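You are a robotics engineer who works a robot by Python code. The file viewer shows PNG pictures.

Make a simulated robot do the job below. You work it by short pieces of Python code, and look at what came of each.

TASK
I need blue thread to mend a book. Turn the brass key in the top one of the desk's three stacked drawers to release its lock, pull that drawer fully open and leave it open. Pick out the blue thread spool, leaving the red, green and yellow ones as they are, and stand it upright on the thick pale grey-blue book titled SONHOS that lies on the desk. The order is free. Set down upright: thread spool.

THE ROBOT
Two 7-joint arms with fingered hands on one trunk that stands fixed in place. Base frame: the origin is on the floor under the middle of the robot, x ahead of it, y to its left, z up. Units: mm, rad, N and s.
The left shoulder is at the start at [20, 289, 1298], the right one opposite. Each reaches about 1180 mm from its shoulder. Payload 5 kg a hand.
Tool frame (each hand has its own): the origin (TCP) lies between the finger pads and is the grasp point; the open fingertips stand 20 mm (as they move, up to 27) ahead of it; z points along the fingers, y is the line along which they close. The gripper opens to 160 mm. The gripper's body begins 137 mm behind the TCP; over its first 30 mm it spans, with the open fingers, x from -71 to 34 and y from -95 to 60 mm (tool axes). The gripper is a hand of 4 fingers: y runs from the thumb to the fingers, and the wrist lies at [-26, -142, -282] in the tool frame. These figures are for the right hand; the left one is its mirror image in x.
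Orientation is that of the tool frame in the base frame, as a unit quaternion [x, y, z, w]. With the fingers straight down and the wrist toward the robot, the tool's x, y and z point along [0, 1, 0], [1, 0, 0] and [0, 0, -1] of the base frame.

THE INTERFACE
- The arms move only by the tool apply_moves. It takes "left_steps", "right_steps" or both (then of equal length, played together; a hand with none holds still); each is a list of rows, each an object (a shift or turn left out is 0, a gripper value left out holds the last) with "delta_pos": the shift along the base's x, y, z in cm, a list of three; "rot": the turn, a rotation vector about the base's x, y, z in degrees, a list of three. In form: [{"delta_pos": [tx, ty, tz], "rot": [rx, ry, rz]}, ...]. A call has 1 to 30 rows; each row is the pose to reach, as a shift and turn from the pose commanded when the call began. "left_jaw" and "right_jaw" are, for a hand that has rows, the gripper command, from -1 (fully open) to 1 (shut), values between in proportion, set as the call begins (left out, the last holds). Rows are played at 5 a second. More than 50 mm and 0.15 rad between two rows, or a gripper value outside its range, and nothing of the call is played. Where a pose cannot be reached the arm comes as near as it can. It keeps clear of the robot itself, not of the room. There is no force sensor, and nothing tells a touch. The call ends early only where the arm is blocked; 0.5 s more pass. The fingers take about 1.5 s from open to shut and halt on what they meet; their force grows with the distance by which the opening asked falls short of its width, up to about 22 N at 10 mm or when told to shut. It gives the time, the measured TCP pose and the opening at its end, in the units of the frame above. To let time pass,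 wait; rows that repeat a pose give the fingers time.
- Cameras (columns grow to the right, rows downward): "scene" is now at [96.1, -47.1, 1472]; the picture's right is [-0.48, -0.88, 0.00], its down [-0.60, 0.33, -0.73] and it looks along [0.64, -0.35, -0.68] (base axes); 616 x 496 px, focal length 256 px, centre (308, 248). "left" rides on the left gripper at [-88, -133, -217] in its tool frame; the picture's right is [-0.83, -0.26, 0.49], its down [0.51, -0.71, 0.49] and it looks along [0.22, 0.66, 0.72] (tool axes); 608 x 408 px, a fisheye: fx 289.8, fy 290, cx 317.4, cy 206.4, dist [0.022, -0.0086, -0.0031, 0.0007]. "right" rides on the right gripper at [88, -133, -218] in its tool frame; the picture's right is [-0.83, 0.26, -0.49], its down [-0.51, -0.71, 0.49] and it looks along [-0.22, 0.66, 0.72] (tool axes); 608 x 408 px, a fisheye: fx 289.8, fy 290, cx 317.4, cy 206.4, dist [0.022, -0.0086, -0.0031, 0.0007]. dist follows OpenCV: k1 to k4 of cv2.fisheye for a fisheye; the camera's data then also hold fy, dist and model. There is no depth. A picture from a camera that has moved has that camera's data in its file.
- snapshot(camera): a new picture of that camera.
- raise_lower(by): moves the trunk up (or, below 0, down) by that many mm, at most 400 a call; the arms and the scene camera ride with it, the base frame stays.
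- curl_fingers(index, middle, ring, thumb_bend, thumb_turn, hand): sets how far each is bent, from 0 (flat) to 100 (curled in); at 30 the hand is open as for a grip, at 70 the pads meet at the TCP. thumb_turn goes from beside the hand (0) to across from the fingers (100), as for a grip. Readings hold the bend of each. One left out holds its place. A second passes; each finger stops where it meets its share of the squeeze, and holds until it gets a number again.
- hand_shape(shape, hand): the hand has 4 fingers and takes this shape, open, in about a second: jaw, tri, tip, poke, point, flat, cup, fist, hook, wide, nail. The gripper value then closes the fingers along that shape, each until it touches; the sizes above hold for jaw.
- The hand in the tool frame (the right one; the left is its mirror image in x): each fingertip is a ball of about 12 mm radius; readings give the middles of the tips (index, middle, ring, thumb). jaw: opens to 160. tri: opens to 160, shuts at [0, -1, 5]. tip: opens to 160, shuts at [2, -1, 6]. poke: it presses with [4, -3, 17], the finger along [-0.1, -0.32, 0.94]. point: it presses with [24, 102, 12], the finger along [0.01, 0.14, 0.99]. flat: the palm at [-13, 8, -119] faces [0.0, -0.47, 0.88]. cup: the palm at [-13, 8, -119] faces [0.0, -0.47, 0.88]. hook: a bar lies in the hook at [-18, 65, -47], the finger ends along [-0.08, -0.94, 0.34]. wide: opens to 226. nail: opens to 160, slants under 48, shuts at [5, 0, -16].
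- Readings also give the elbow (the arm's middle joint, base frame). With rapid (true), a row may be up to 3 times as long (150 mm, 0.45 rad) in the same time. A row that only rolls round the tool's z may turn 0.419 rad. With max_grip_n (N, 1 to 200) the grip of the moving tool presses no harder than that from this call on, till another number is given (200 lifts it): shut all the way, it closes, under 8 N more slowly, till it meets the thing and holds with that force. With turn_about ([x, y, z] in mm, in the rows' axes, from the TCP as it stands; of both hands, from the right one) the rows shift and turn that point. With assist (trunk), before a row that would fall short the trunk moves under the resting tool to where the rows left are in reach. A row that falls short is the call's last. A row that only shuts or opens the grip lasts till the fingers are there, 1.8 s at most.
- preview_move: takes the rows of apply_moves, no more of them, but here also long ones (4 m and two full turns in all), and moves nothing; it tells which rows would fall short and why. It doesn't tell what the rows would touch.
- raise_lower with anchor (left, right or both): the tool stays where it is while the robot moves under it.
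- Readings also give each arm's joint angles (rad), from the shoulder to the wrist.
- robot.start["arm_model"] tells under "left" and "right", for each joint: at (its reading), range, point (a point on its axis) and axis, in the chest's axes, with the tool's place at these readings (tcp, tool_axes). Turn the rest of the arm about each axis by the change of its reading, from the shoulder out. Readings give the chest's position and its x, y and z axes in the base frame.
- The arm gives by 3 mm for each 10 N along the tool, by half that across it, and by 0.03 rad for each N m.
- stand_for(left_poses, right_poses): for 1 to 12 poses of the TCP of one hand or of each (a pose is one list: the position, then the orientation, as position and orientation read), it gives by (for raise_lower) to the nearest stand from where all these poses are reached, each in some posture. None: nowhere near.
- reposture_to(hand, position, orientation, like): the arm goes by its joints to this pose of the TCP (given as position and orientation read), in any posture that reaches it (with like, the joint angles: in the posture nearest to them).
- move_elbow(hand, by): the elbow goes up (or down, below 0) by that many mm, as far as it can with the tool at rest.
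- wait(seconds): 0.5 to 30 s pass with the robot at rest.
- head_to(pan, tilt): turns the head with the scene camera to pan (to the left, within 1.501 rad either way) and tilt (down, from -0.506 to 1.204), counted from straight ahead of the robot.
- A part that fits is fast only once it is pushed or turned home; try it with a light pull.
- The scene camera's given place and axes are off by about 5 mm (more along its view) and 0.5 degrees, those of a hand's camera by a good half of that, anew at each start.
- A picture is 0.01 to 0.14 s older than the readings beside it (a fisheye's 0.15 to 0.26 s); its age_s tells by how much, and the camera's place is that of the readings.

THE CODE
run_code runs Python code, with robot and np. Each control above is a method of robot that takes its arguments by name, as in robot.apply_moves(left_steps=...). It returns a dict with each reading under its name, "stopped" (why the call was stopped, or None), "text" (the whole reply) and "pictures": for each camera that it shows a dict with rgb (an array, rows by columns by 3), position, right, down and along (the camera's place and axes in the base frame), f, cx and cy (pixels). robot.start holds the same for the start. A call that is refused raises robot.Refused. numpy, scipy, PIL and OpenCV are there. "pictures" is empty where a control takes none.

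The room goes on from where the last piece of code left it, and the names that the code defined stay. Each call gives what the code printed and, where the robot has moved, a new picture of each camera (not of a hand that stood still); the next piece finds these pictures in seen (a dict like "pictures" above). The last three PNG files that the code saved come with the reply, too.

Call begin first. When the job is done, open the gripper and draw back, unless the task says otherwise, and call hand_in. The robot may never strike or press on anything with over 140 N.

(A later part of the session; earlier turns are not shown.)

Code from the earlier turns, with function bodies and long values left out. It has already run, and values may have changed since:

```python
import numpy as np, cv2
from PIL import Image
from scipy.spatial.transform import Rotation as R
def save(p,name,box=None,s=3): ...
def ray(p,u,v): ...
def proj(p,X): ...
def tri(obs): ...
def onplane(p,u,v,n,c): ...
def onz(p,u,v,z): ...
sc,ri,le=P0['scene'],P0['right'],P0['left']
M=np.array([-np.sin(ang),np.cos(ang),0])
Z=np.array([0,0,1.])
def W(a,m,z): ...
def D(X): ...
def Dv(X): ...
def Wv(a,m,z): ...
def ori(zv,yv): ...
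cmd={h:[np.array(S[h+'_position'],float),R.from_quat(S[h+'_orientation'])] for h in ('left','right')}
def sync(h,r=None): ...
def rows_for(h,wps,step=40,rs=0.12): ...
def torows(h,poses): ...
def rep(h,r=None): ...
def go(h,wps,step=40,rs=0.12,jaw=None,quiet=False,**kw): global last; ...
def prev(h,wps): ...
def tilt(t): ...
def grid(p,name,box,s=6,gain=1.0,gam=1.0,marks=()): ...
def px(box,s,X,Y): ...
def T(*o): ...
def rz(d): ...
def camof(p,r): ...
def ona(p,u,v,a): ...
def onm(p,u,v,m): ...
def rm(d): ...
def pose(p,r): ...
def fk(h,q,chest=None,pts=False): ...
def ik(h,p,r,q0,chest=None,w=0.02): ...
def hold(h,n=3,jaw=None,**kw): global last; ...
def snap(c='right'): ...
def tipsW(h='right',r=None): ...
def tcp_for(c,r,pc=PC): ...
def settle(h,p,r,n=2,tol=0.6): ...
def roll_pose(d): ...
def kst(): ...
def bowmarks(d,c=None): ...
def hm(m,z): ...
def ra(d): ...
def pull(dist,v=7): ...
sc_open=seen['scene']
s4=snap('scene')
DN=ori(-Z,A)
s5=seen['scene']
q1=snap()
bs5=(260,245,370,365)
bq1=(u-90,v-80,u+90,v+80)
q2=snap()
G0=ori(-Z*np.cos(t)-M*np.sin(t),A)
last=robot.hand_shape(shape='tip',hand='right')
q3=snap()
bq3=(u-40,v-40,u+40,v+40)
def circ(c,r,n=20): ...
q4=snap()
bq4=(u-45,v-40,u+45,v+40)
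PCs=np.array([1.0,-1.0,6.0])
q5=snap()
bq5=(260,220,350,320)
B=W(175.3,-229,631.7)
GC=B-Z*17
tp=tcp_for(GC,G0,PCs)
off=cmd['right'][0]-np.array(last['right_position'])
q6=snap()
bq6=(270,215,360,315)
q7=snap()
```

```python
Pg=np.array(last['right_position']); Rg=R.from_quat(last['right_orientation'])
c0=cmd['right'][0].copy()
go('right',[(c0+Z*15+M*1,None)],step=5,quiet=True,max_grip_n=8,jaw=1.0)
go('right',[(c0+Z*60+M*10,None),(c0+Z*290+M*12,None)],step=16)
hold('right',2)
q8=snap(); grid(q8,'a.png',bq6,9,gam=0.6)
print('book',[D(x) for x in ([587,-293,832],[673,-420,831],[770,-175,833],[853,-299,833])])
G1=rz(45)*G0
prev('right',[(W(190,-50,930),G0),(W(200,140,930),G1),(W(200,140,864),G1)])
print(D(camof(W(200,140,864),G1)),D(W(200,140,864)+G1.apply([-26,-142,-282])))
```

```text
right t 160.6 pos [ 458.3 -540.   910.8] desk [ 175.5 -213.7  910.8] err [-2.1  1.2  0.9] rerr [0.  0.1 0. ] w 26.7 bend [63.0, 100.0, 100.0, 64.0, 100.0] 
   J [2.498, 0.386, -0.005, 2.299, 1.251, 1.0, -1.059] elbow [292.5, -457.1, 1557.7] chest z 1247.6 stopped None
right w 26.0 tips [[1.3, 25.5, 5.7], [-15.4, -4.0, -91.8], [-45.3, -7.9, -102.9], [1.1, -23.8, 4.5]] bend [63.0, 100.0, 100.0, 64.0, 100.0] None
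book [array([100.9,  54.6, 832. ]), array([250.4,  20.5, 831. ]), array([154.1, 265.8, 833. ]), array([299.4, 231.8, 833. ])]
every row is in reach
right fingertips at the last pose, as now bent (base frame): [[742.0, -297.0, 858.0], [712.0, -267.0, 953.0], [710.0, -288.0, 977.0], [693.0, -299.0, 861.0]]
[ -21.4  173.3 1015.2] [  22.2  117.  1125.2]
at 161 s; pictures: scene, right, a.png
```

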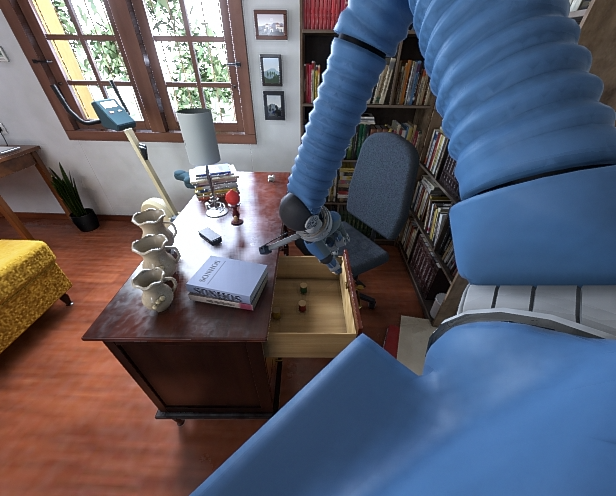

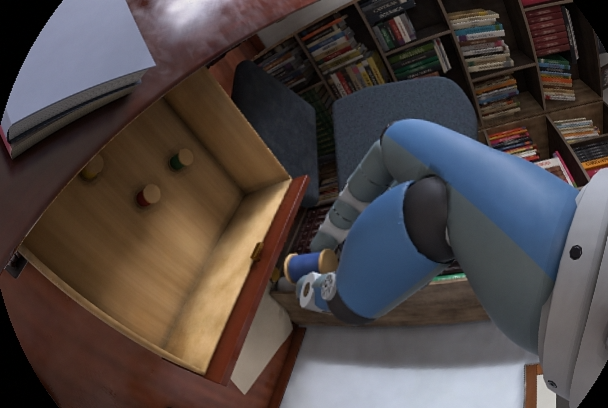

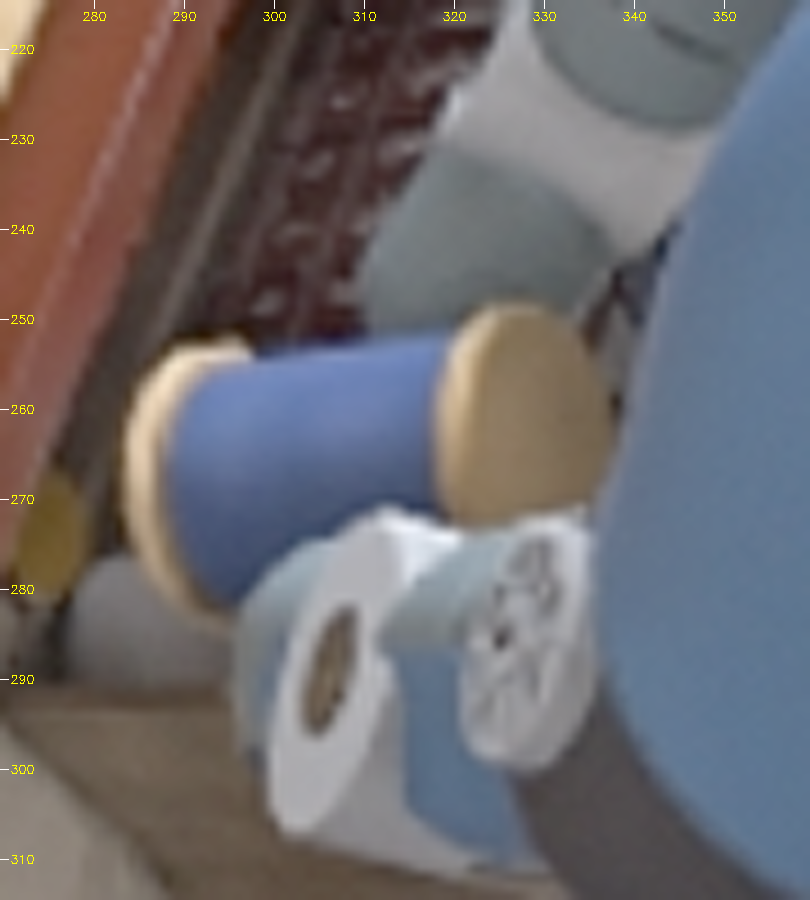

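```python
go('right',[(W(190,-50,935),G0),(W(200,140,935),G1)],step=22,rs=0.07)
robot.wait(seconds=0.5)
q9=snap()
def sheet(items,name,h=12,s=12):
    ims=[]
    for p,X in items:
        u,v=np.round(proj(p,X)).astype(int)
        im=cv2.copyMakeBorder(p['rgb'],50,50,50,50,cv2.BORDER_CONSTANT)[v+50-h:v+50+h+1,u+50-h:u+50+h+1]
        im=cv2.resize((((im/255.)**0.7)*255).astype(np.uint8),None,fx=s,fy=s,interpolation=cv2.INTER_CUBIC)
        uu,vv=proj(p,X); cv2.circle(im,(int((uu-u+h+0.5)*s),int((vv-v+h+0.5)*s)),2,(0,255,0),-1)
        ims.append(im); print((u,v),end=' ')
    Image.fromarray(np.hstack(ims)).save(name); print()
C1=np.array([672.9,-420.4,831.1])
sheet([(ri,C1),(q1,C1),(q2,C1),(q8,C1)],'a.png')
```

```text
right t 165.5 pos [ 717.7 -296.2  936.3] desk [198.6 141.5 936.3] err [-1.4  1.5  1.3] rerr [-0.6  0.2  0.2] w 24.7 bend [63.0, 100.0, 100.0, 65.0, 100.0] 
   J [2.334, 0.147, 0.346, 1.906, 1.194, 0.777, -1.567] elbow [364.2, -343.2, 1528.5] chest z 1248.7 stopped None
(np.int64(173), np.int64(215)) (np.int64(113), np.int64(68)) (np.int64(222), np.int64(74)) (np.int64(151), np.int64(64))
at 166 s; pictures: scene, right, a.png
```

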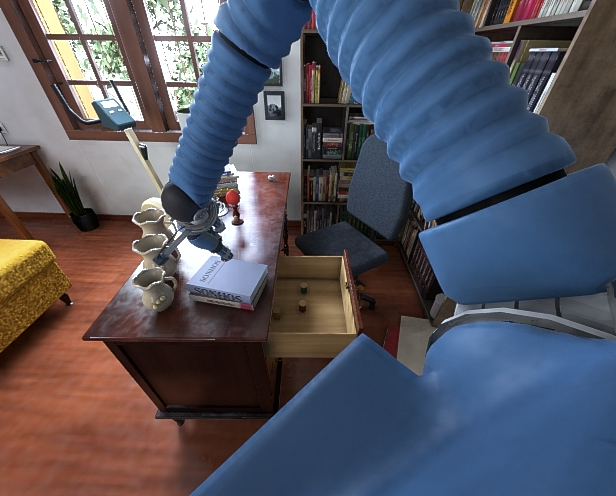

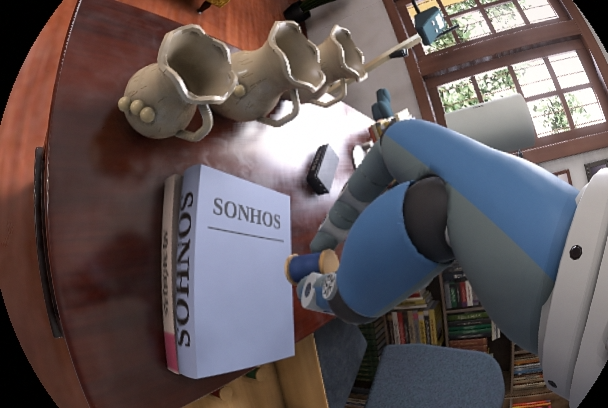

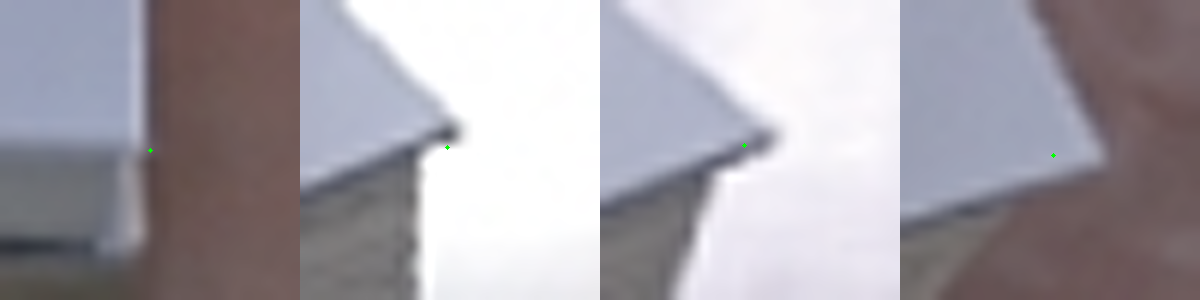

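```python
def sp(c,i,X,Y,h=12,s=12): return (c[0]-h+(X-i*(2*h+1)*s)/s-0.5,c[1]-h+Y/s-0.5)
C1=T((ri,*sp((173,215),0,146,146)),(q1,*sp((113,68),1,460,126)),(q2,*sp((222,74),2,778,132)),(q8,*sp((151,64),3,1104,160)),(q9,295,355))
C2=T((ri,175,120),(q9,290,196),(le,481,186))
C3=T((ri,105,115),(q9,201,164),(le,443,268))
C4=T((ri,84.5,213),(q9,196,378),(q2,101,135))
sheet([(q9,C1),(q9,C2),(q9,C3),(q9,C4)],'a.png')
sheet([(ri,C2),(ri,C3),(ri,C4),(q2,C4)],'b.png')
print(D((C1+C2+C3+C4)/4))
```

```text
[249.   16.7 837. ] [[0.2, 0.7], [0.1, -0.6], [0.5, -1.0], [-0.6, -0.3], [-1.1, 0.2]]
[298.6 231.3 837. ] [[-0.3, -0.3], [-1.4, -0.5], [1.1, -1.3]]
[154.2 264.3 836.6] [[0.2, -0.5], [-0.9, 0.5], [0.2, -0.2]]
[102.2  51.7 834.3] [[0.0, 0.9], [-2.2, 0.1], [0.8, -3.3]]
(np.int64(294), np.int64(355)) (np.int64(289), np.int64(196)) (np.int64(200), np.int64(165)) (np.int64(194), np.int64(378)) 
(np.int64(175), np.int64(120)) (np.int64(105), np.int64(115)) (np.int64(85), np.int64(214)) (np.int64(102), np.int64(132)) 
[201.  141.  836.2]
at 166 s; pictures: a.png, b.png
```

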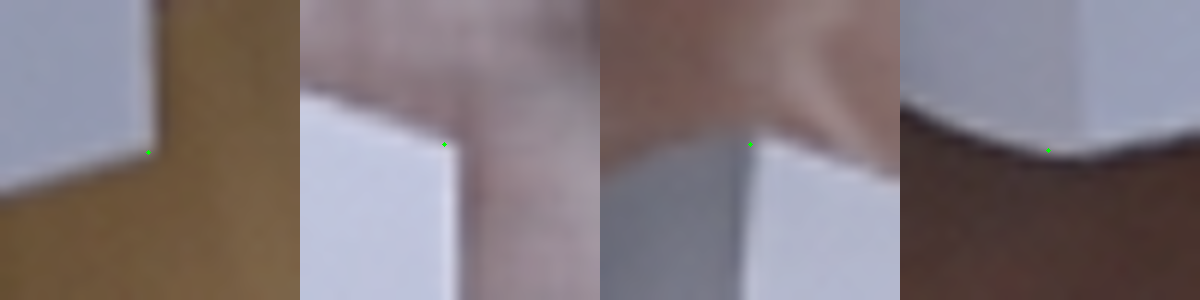

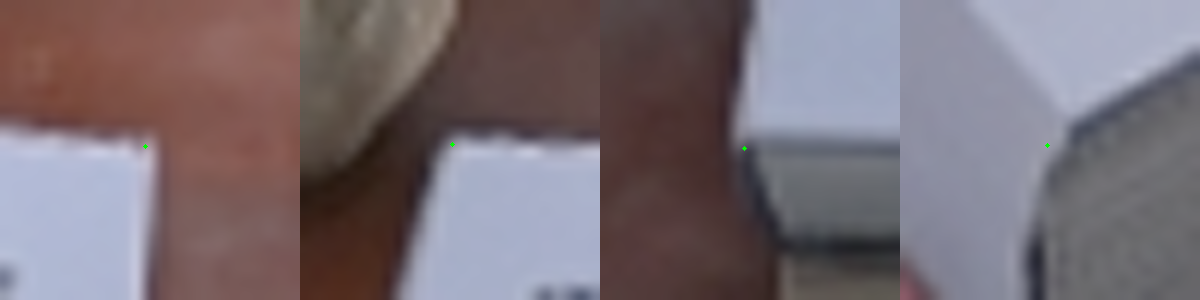

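```python
G1c=cmd['right'][1]
go('right',[(W(201,140,877),None)],step=10)
def spool_edge(p):
    im=p['rgb'].astype(float); bl=im[...,2]-im[...,0]
    row=bl[262:270,278:326].mean(0)
    return row
L=[]
def logit():
    robot.wait(seconds=0.5); r=hold('right',1); p=snap(); L.append(p)
    print('  z',r['right_position'][2],'cmd',round(cmd['right'][0][2],1),'rerr',Dv(np.degrees((R.from_quat(r['right_orientation'])*cmd['right'][1].inv()).as_rotvec())).round(2))
logit()
for z in (872,869.5,867.5):
    go('right',[(W(201,140,z),None)],step=2,quiet=True); logit()
ims=[cv2.resize(p['rgb'][240:300,270:345],None,fx=7,fy=7,interpolation=cv2.INTER_CUBIC) for p in L]
Image.fromarray(np.vstack([np.hstack(ims[:2]),np.hstack(ims[2:4])])).save('a.png')
```

```text
right t 167.7 pos [ 718.9 -295.9  878.3] desk [199.3 142.5 878.3] err [-1.7  2.5  1.3] rerr [-0.2  0.1  0. ] w 25.3 bend [63.0, 100.0, 100.0, 64.0, 100.0] 
   J [2.222, 0.143, 0.339, 1.883, 1.07, 0.801, -1.447] elbow [393.3, -341.6, 1491.2] chest z 1248.8 stopped None
right w 25.3 tips [[1.3, 25.5, 5.7], [-15.4, -4.0, -91.8], [-45.3, -7.9, -102.9], [0.4, -24.0, 3.7]] bend [63.0, 100.0, 100.0, 64.0, 100.0] None
  z 878.3 cmd 877.0 rerr [-0.02  0.14  0.2 ]
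right w 25.3 tips [[1.3, 25.5, 5.7], [-15.4, -4.0, -91.8], [-45.3, -7.9, -102.9], [0.4, -24.0, 3.7]] bend [63.0, 100.0, 100.0, 64.0, 100.0] None
  z 874.0 cmd 872.0 rerr [-0.02  0.14  0.2 ]
right w 25.4 tips [[2.7, 24.3, 5.4], [-15.4, -4.0, -91.8], [-45.3, -7.9, -102.9], [0.4, -24.0, 3.7]] bend [63.0, 100.0, 100.0, 64.0, 100.0] None
  z 871.4 cmd 869.5 rerr [-0.02  0.14  0.2 ]
right w 26.1 tips [[2.7, 24.3, 5.4], [-15.4, -4.0, -91.8], [-45.3, -7.9, -102.9], [0.1, -24.1, 4.7]] bend [63.0, 100.0, 100.0, 64.0, 100.0] None
  z 870.8 cmd 867.5 rerr [-0.24  0.04  0.18]
at 173 s; pictures: scene, right, a.png
```

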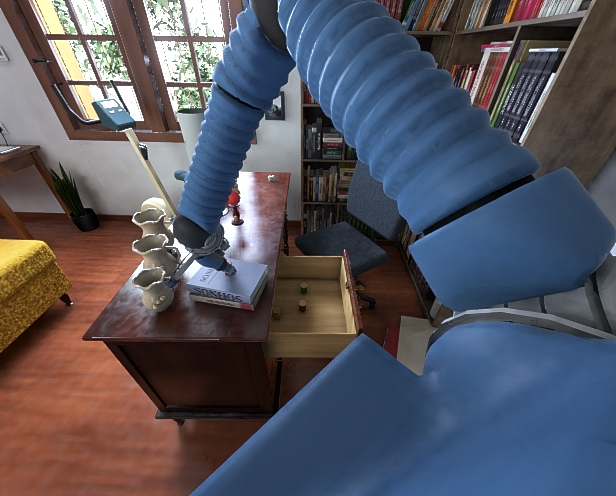

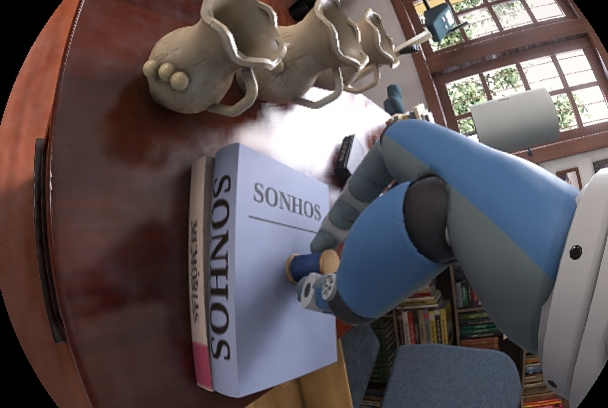

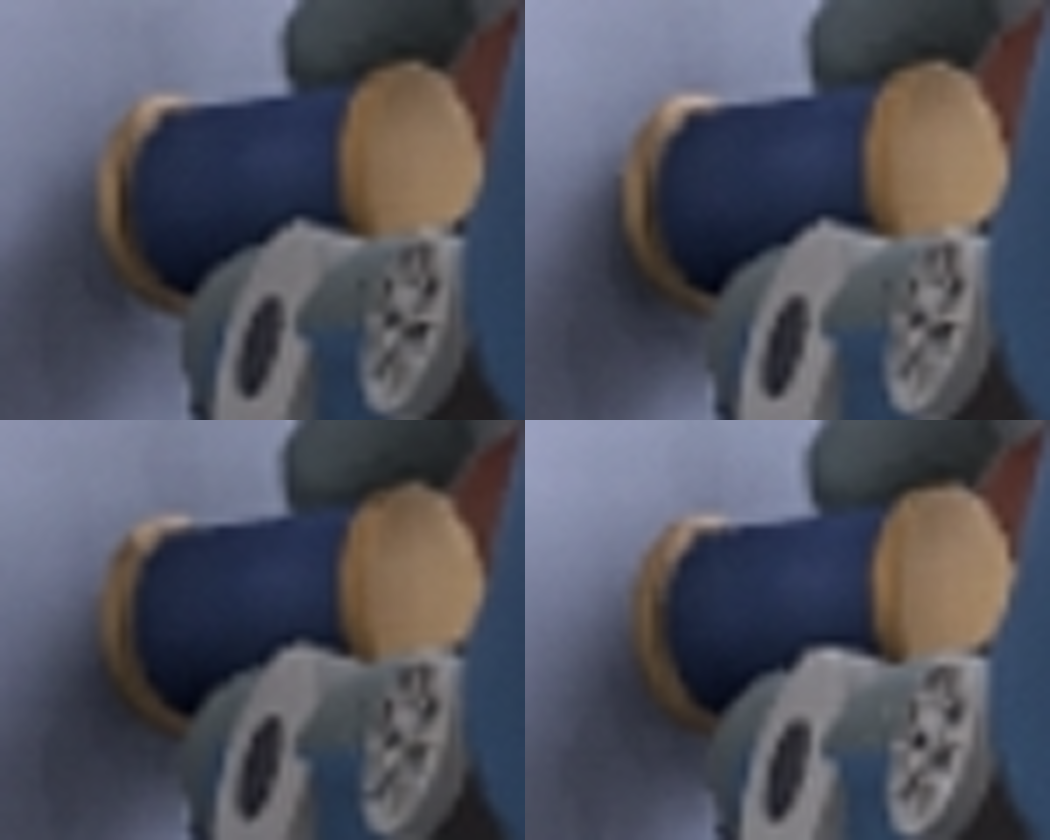

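```python
go('right',[(W(201,140,868.5),None)],step=2,quiet=True)
hold('right',4,jaw=0.58)
hold('right',5,jaw=0.25)
rep('right')
q10=snap(); grid(q10,'a.png',bq6,9,gam=0.7)
```

```text
right w 34.4 tips [[1.9, 28.7, 6.8], [-16.2, -6.8, -75.0], [-45.9, -10.6, -86.6], [-1.0, -29.8, 3.4]] bend [61.0, 93.0, 95.0, 61.0, 100.0] None
right w 57.2 tips [[-0.3, 41.4, 7.1], [-16.2, -5.1, -74.7], [-45.9, -10.6, -86.6], [-0.3, -43.1, 3.5]] bend [54.0, 93.0, 95.0, 57.0, 100.0] None
right t 177.1 pos [ 717.9 -299.2  869.2] desk [200.8 139.4 869.2] err [-0.2 -0.6  0.7] rerr [-0.1  0.1  0.2] w 57.2 bend [54.0, 93.0, 95.0, 57.0, 100.0] 
   J [2.204, 0.143, 0.335, 1.878, 1.052, 0.803, -1.429] elbow [399.7, -339.0, 1482.6] chest z 1249.0 stopped None
at 177 s; pictures: scene, right, a.png
```

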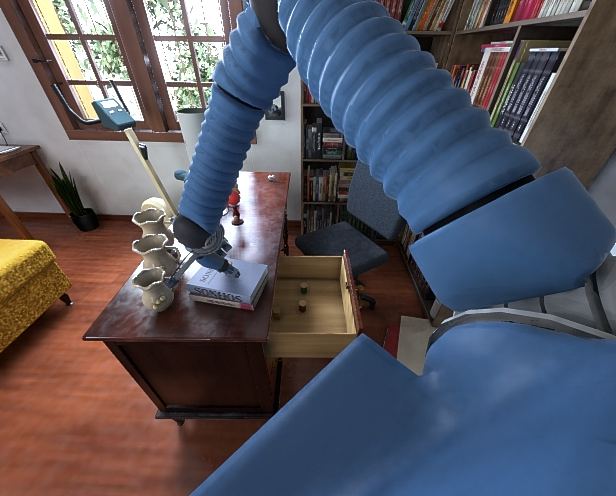

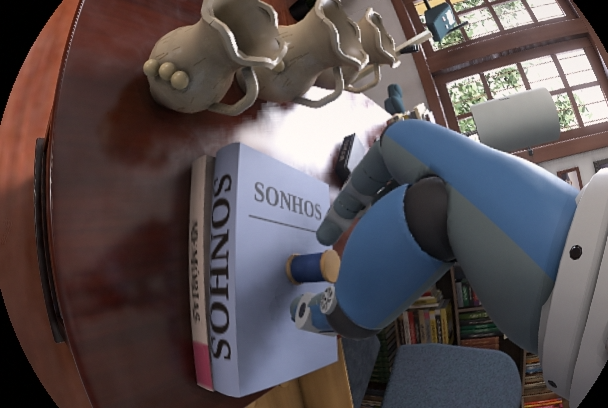

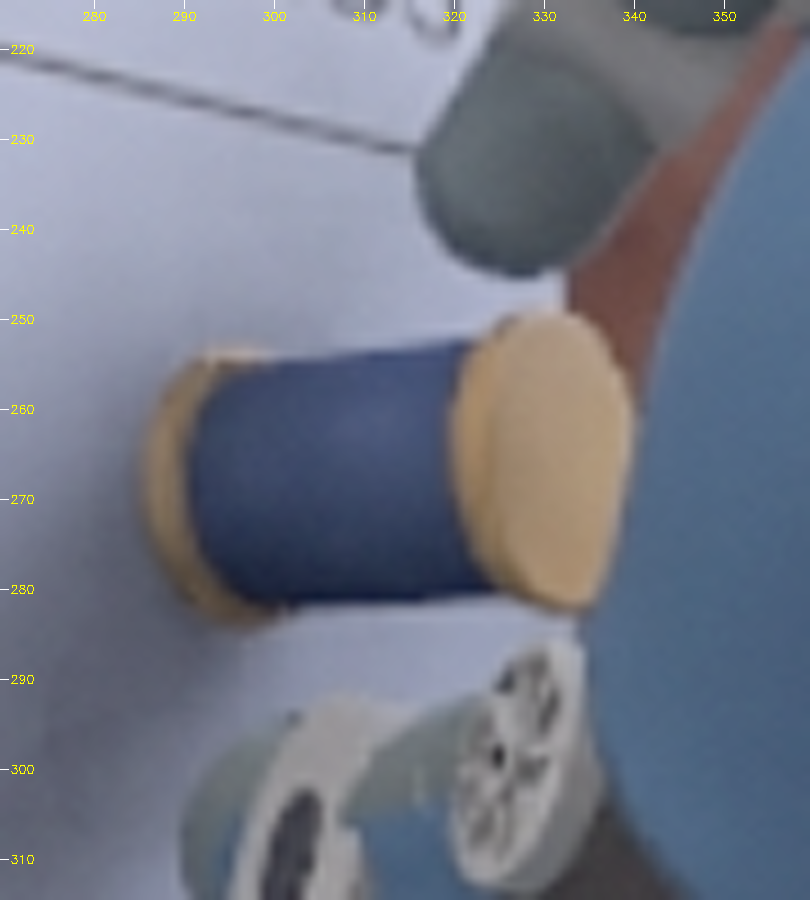

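```python
c0=cmd['right'][0].copy()
go('right',[(c0+Z*50,None)],step=8,quiet=True)
go('right',[(c0+Z*150,None)],step=25)
prev('right',[(W(200,-150,1020),G0),(W(200,-330,980),DN)])
go('right',[(W(200,-150,1020),G0),(W(200,-330,980),DN)],step=35,rs=0.1,jaw=-1.0)
last=robot.hand_shape(shape='jaw',hand='right')
robot.wait(seconds=1.0)
q11=snap(); s7=snap('scene')
grid(s7,'a.png',(170,235,380,370),5,gam=0.75)
# drawer front: same place as when it stood at its stop?
print(D(onz(s5,*px(bs5,8,668,40),745)),D(onz(s7,*px(bs5,8,668,40),745)))
Image.fromarray(np.hstack([cv2.resize(p['rgb'][245:365,260:370],None,fx=5,fy=5,interpolation=cv2.INTER_CUBIC) for p in (s5,s7)])).save('b.png')
```

```text
right t 180.3 pos [ 716.8 -297.3 1018.4] desk [ 198.7  140.1 1018.4] err [-2.3  0.1 -0.1] rerr [-0.1  0.3  0.2] w 57.3 bend [54.0, 93.0, 95.0, 57.0, 100.0] 
   J [2.477, 0.176, 0.365, 1.913, 1.367, 0.764, -1.759] elbow [321.0, -355.6, 1576.3] chest z 1248.2 stopped None
every row is in reach
right fingertips at the last pose, as now bent (base frame): [[427.0, -669.0, 974.0], [382.0, -649.0, 1055.0], [358.0, -666.0, 1068.0], [365.0, -611.0, 977.0]]
right t 183.9 pos [ 396.  -640.7  979.1] desk [ 198.7 -329.9  979.1] err [-1.3  0.1 -0.9] rerr [0.  0.1 0.4] w 146.4 bend [31.0, 93.0, 95.0, 34.0, 97.0] 
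   J [2.981, 0.415, -0.757, 2.417, 0.271, 0.342, -0.429] elbow [112.3, -492.2, 1638.4] chest z 1247.5 stopped None
[ 457.1 -278.3  745. ] [ 458.  -277.5  745. ]
at 187 s; pictures: scene, right, a.png, b.png
```

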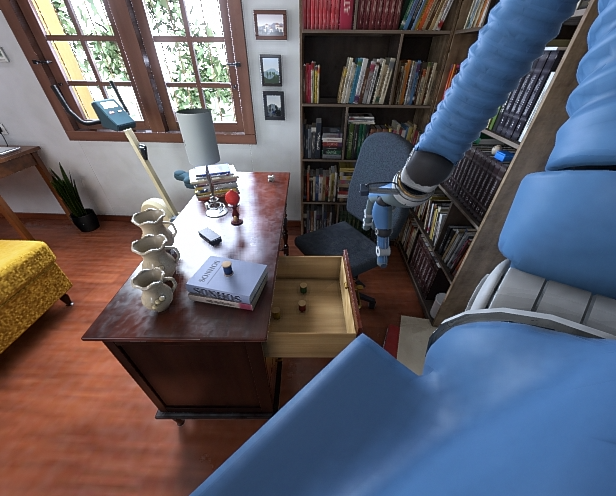

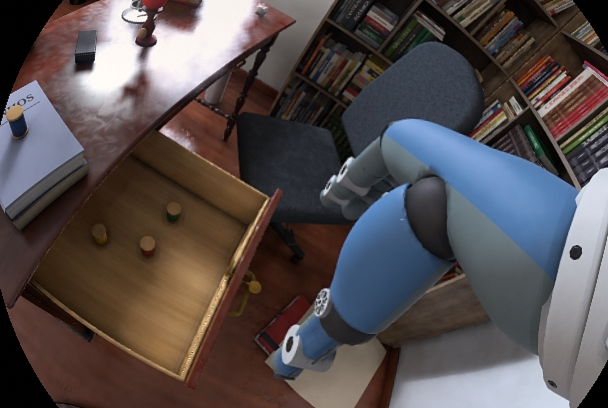

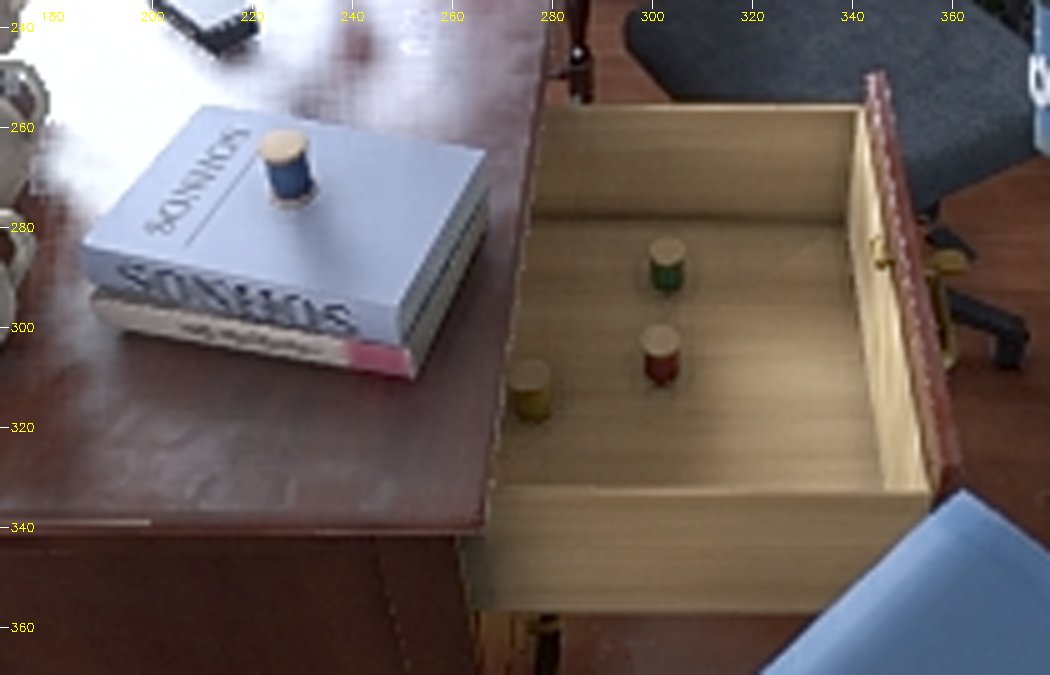

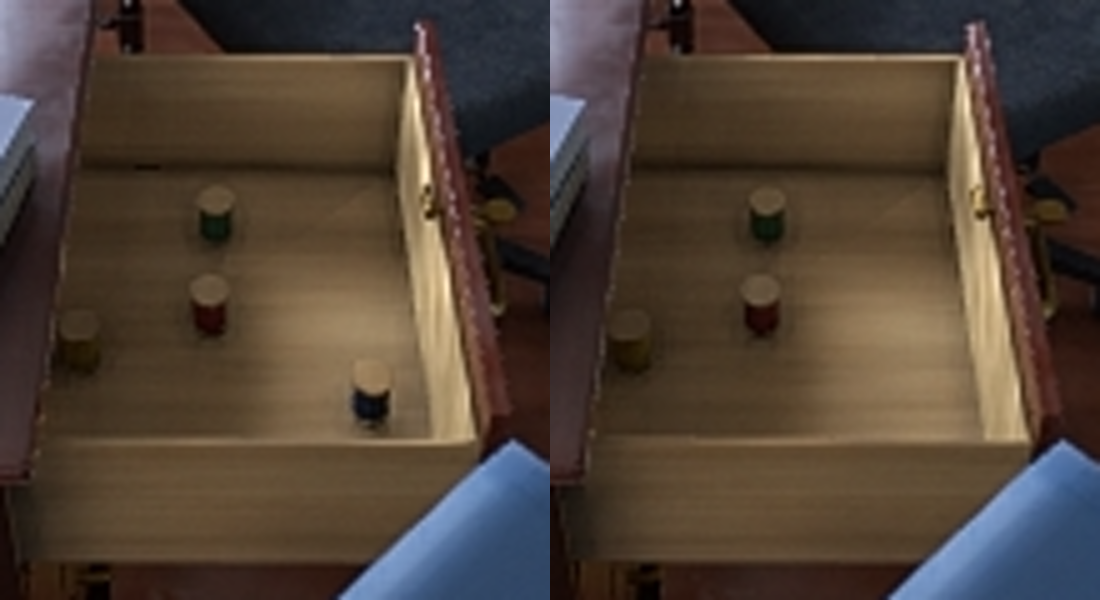

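```python
def shift(p,q,box):
    x0,y0,x1,y1=box
    a=cv2.cvtColor(p['rgb'],cv2.COLOR_RGB2GRAY).astype(np.float32)[y0:y1,x0:x1]; b=cv2.cvtColor(q['rgb'],cv2.COLOR_RGB2GRAY).astype(np.float32)[y0:y1,x0:x1]
    w=np.eye(2,3,dtype=np.float32); cc,w=cv2.findTransformECC(a,b,w,cv2.MOTION_TRANSLATION,(3,100,1e-6),None,3); return w[:,2].round(2),round(cc,3)
print('held at stop -> released: book',shift(sc_open,s4,(215,215,265,262)),'drawer front',shift(sc_open,s4,(335,205,365,262)),'spools',shift(sc_open,s4,(290,236,315,275)))
print('released -> now: book',shift(s5,s7,(235,280,268,315)),'drawer front',shift(s5,s7,(335,255,352,300)),'spools',shift(s5,s7,(290,280,315,316)))
```

```text
held at stop -> released: book (array([-1.01,  0.22], dtype=float32), 0.998) drawer front (array([-0.84,  0.06], dtype=float32), 0.987) spools (array([-0.75,  0.03], dtype=float32), 0.993)
released -> now: book (array([0.74, 0.01], dtype=float32), 0.988) drawer front (array([0.17, 0.07], dtype=float32), 0.98) spools (array([0.26, 0.05], dtype=float32), 0.953)
at 187 s; pictures: none, as the robot has not moved
```

Request:
hand_in()

```text
Handed in.
```

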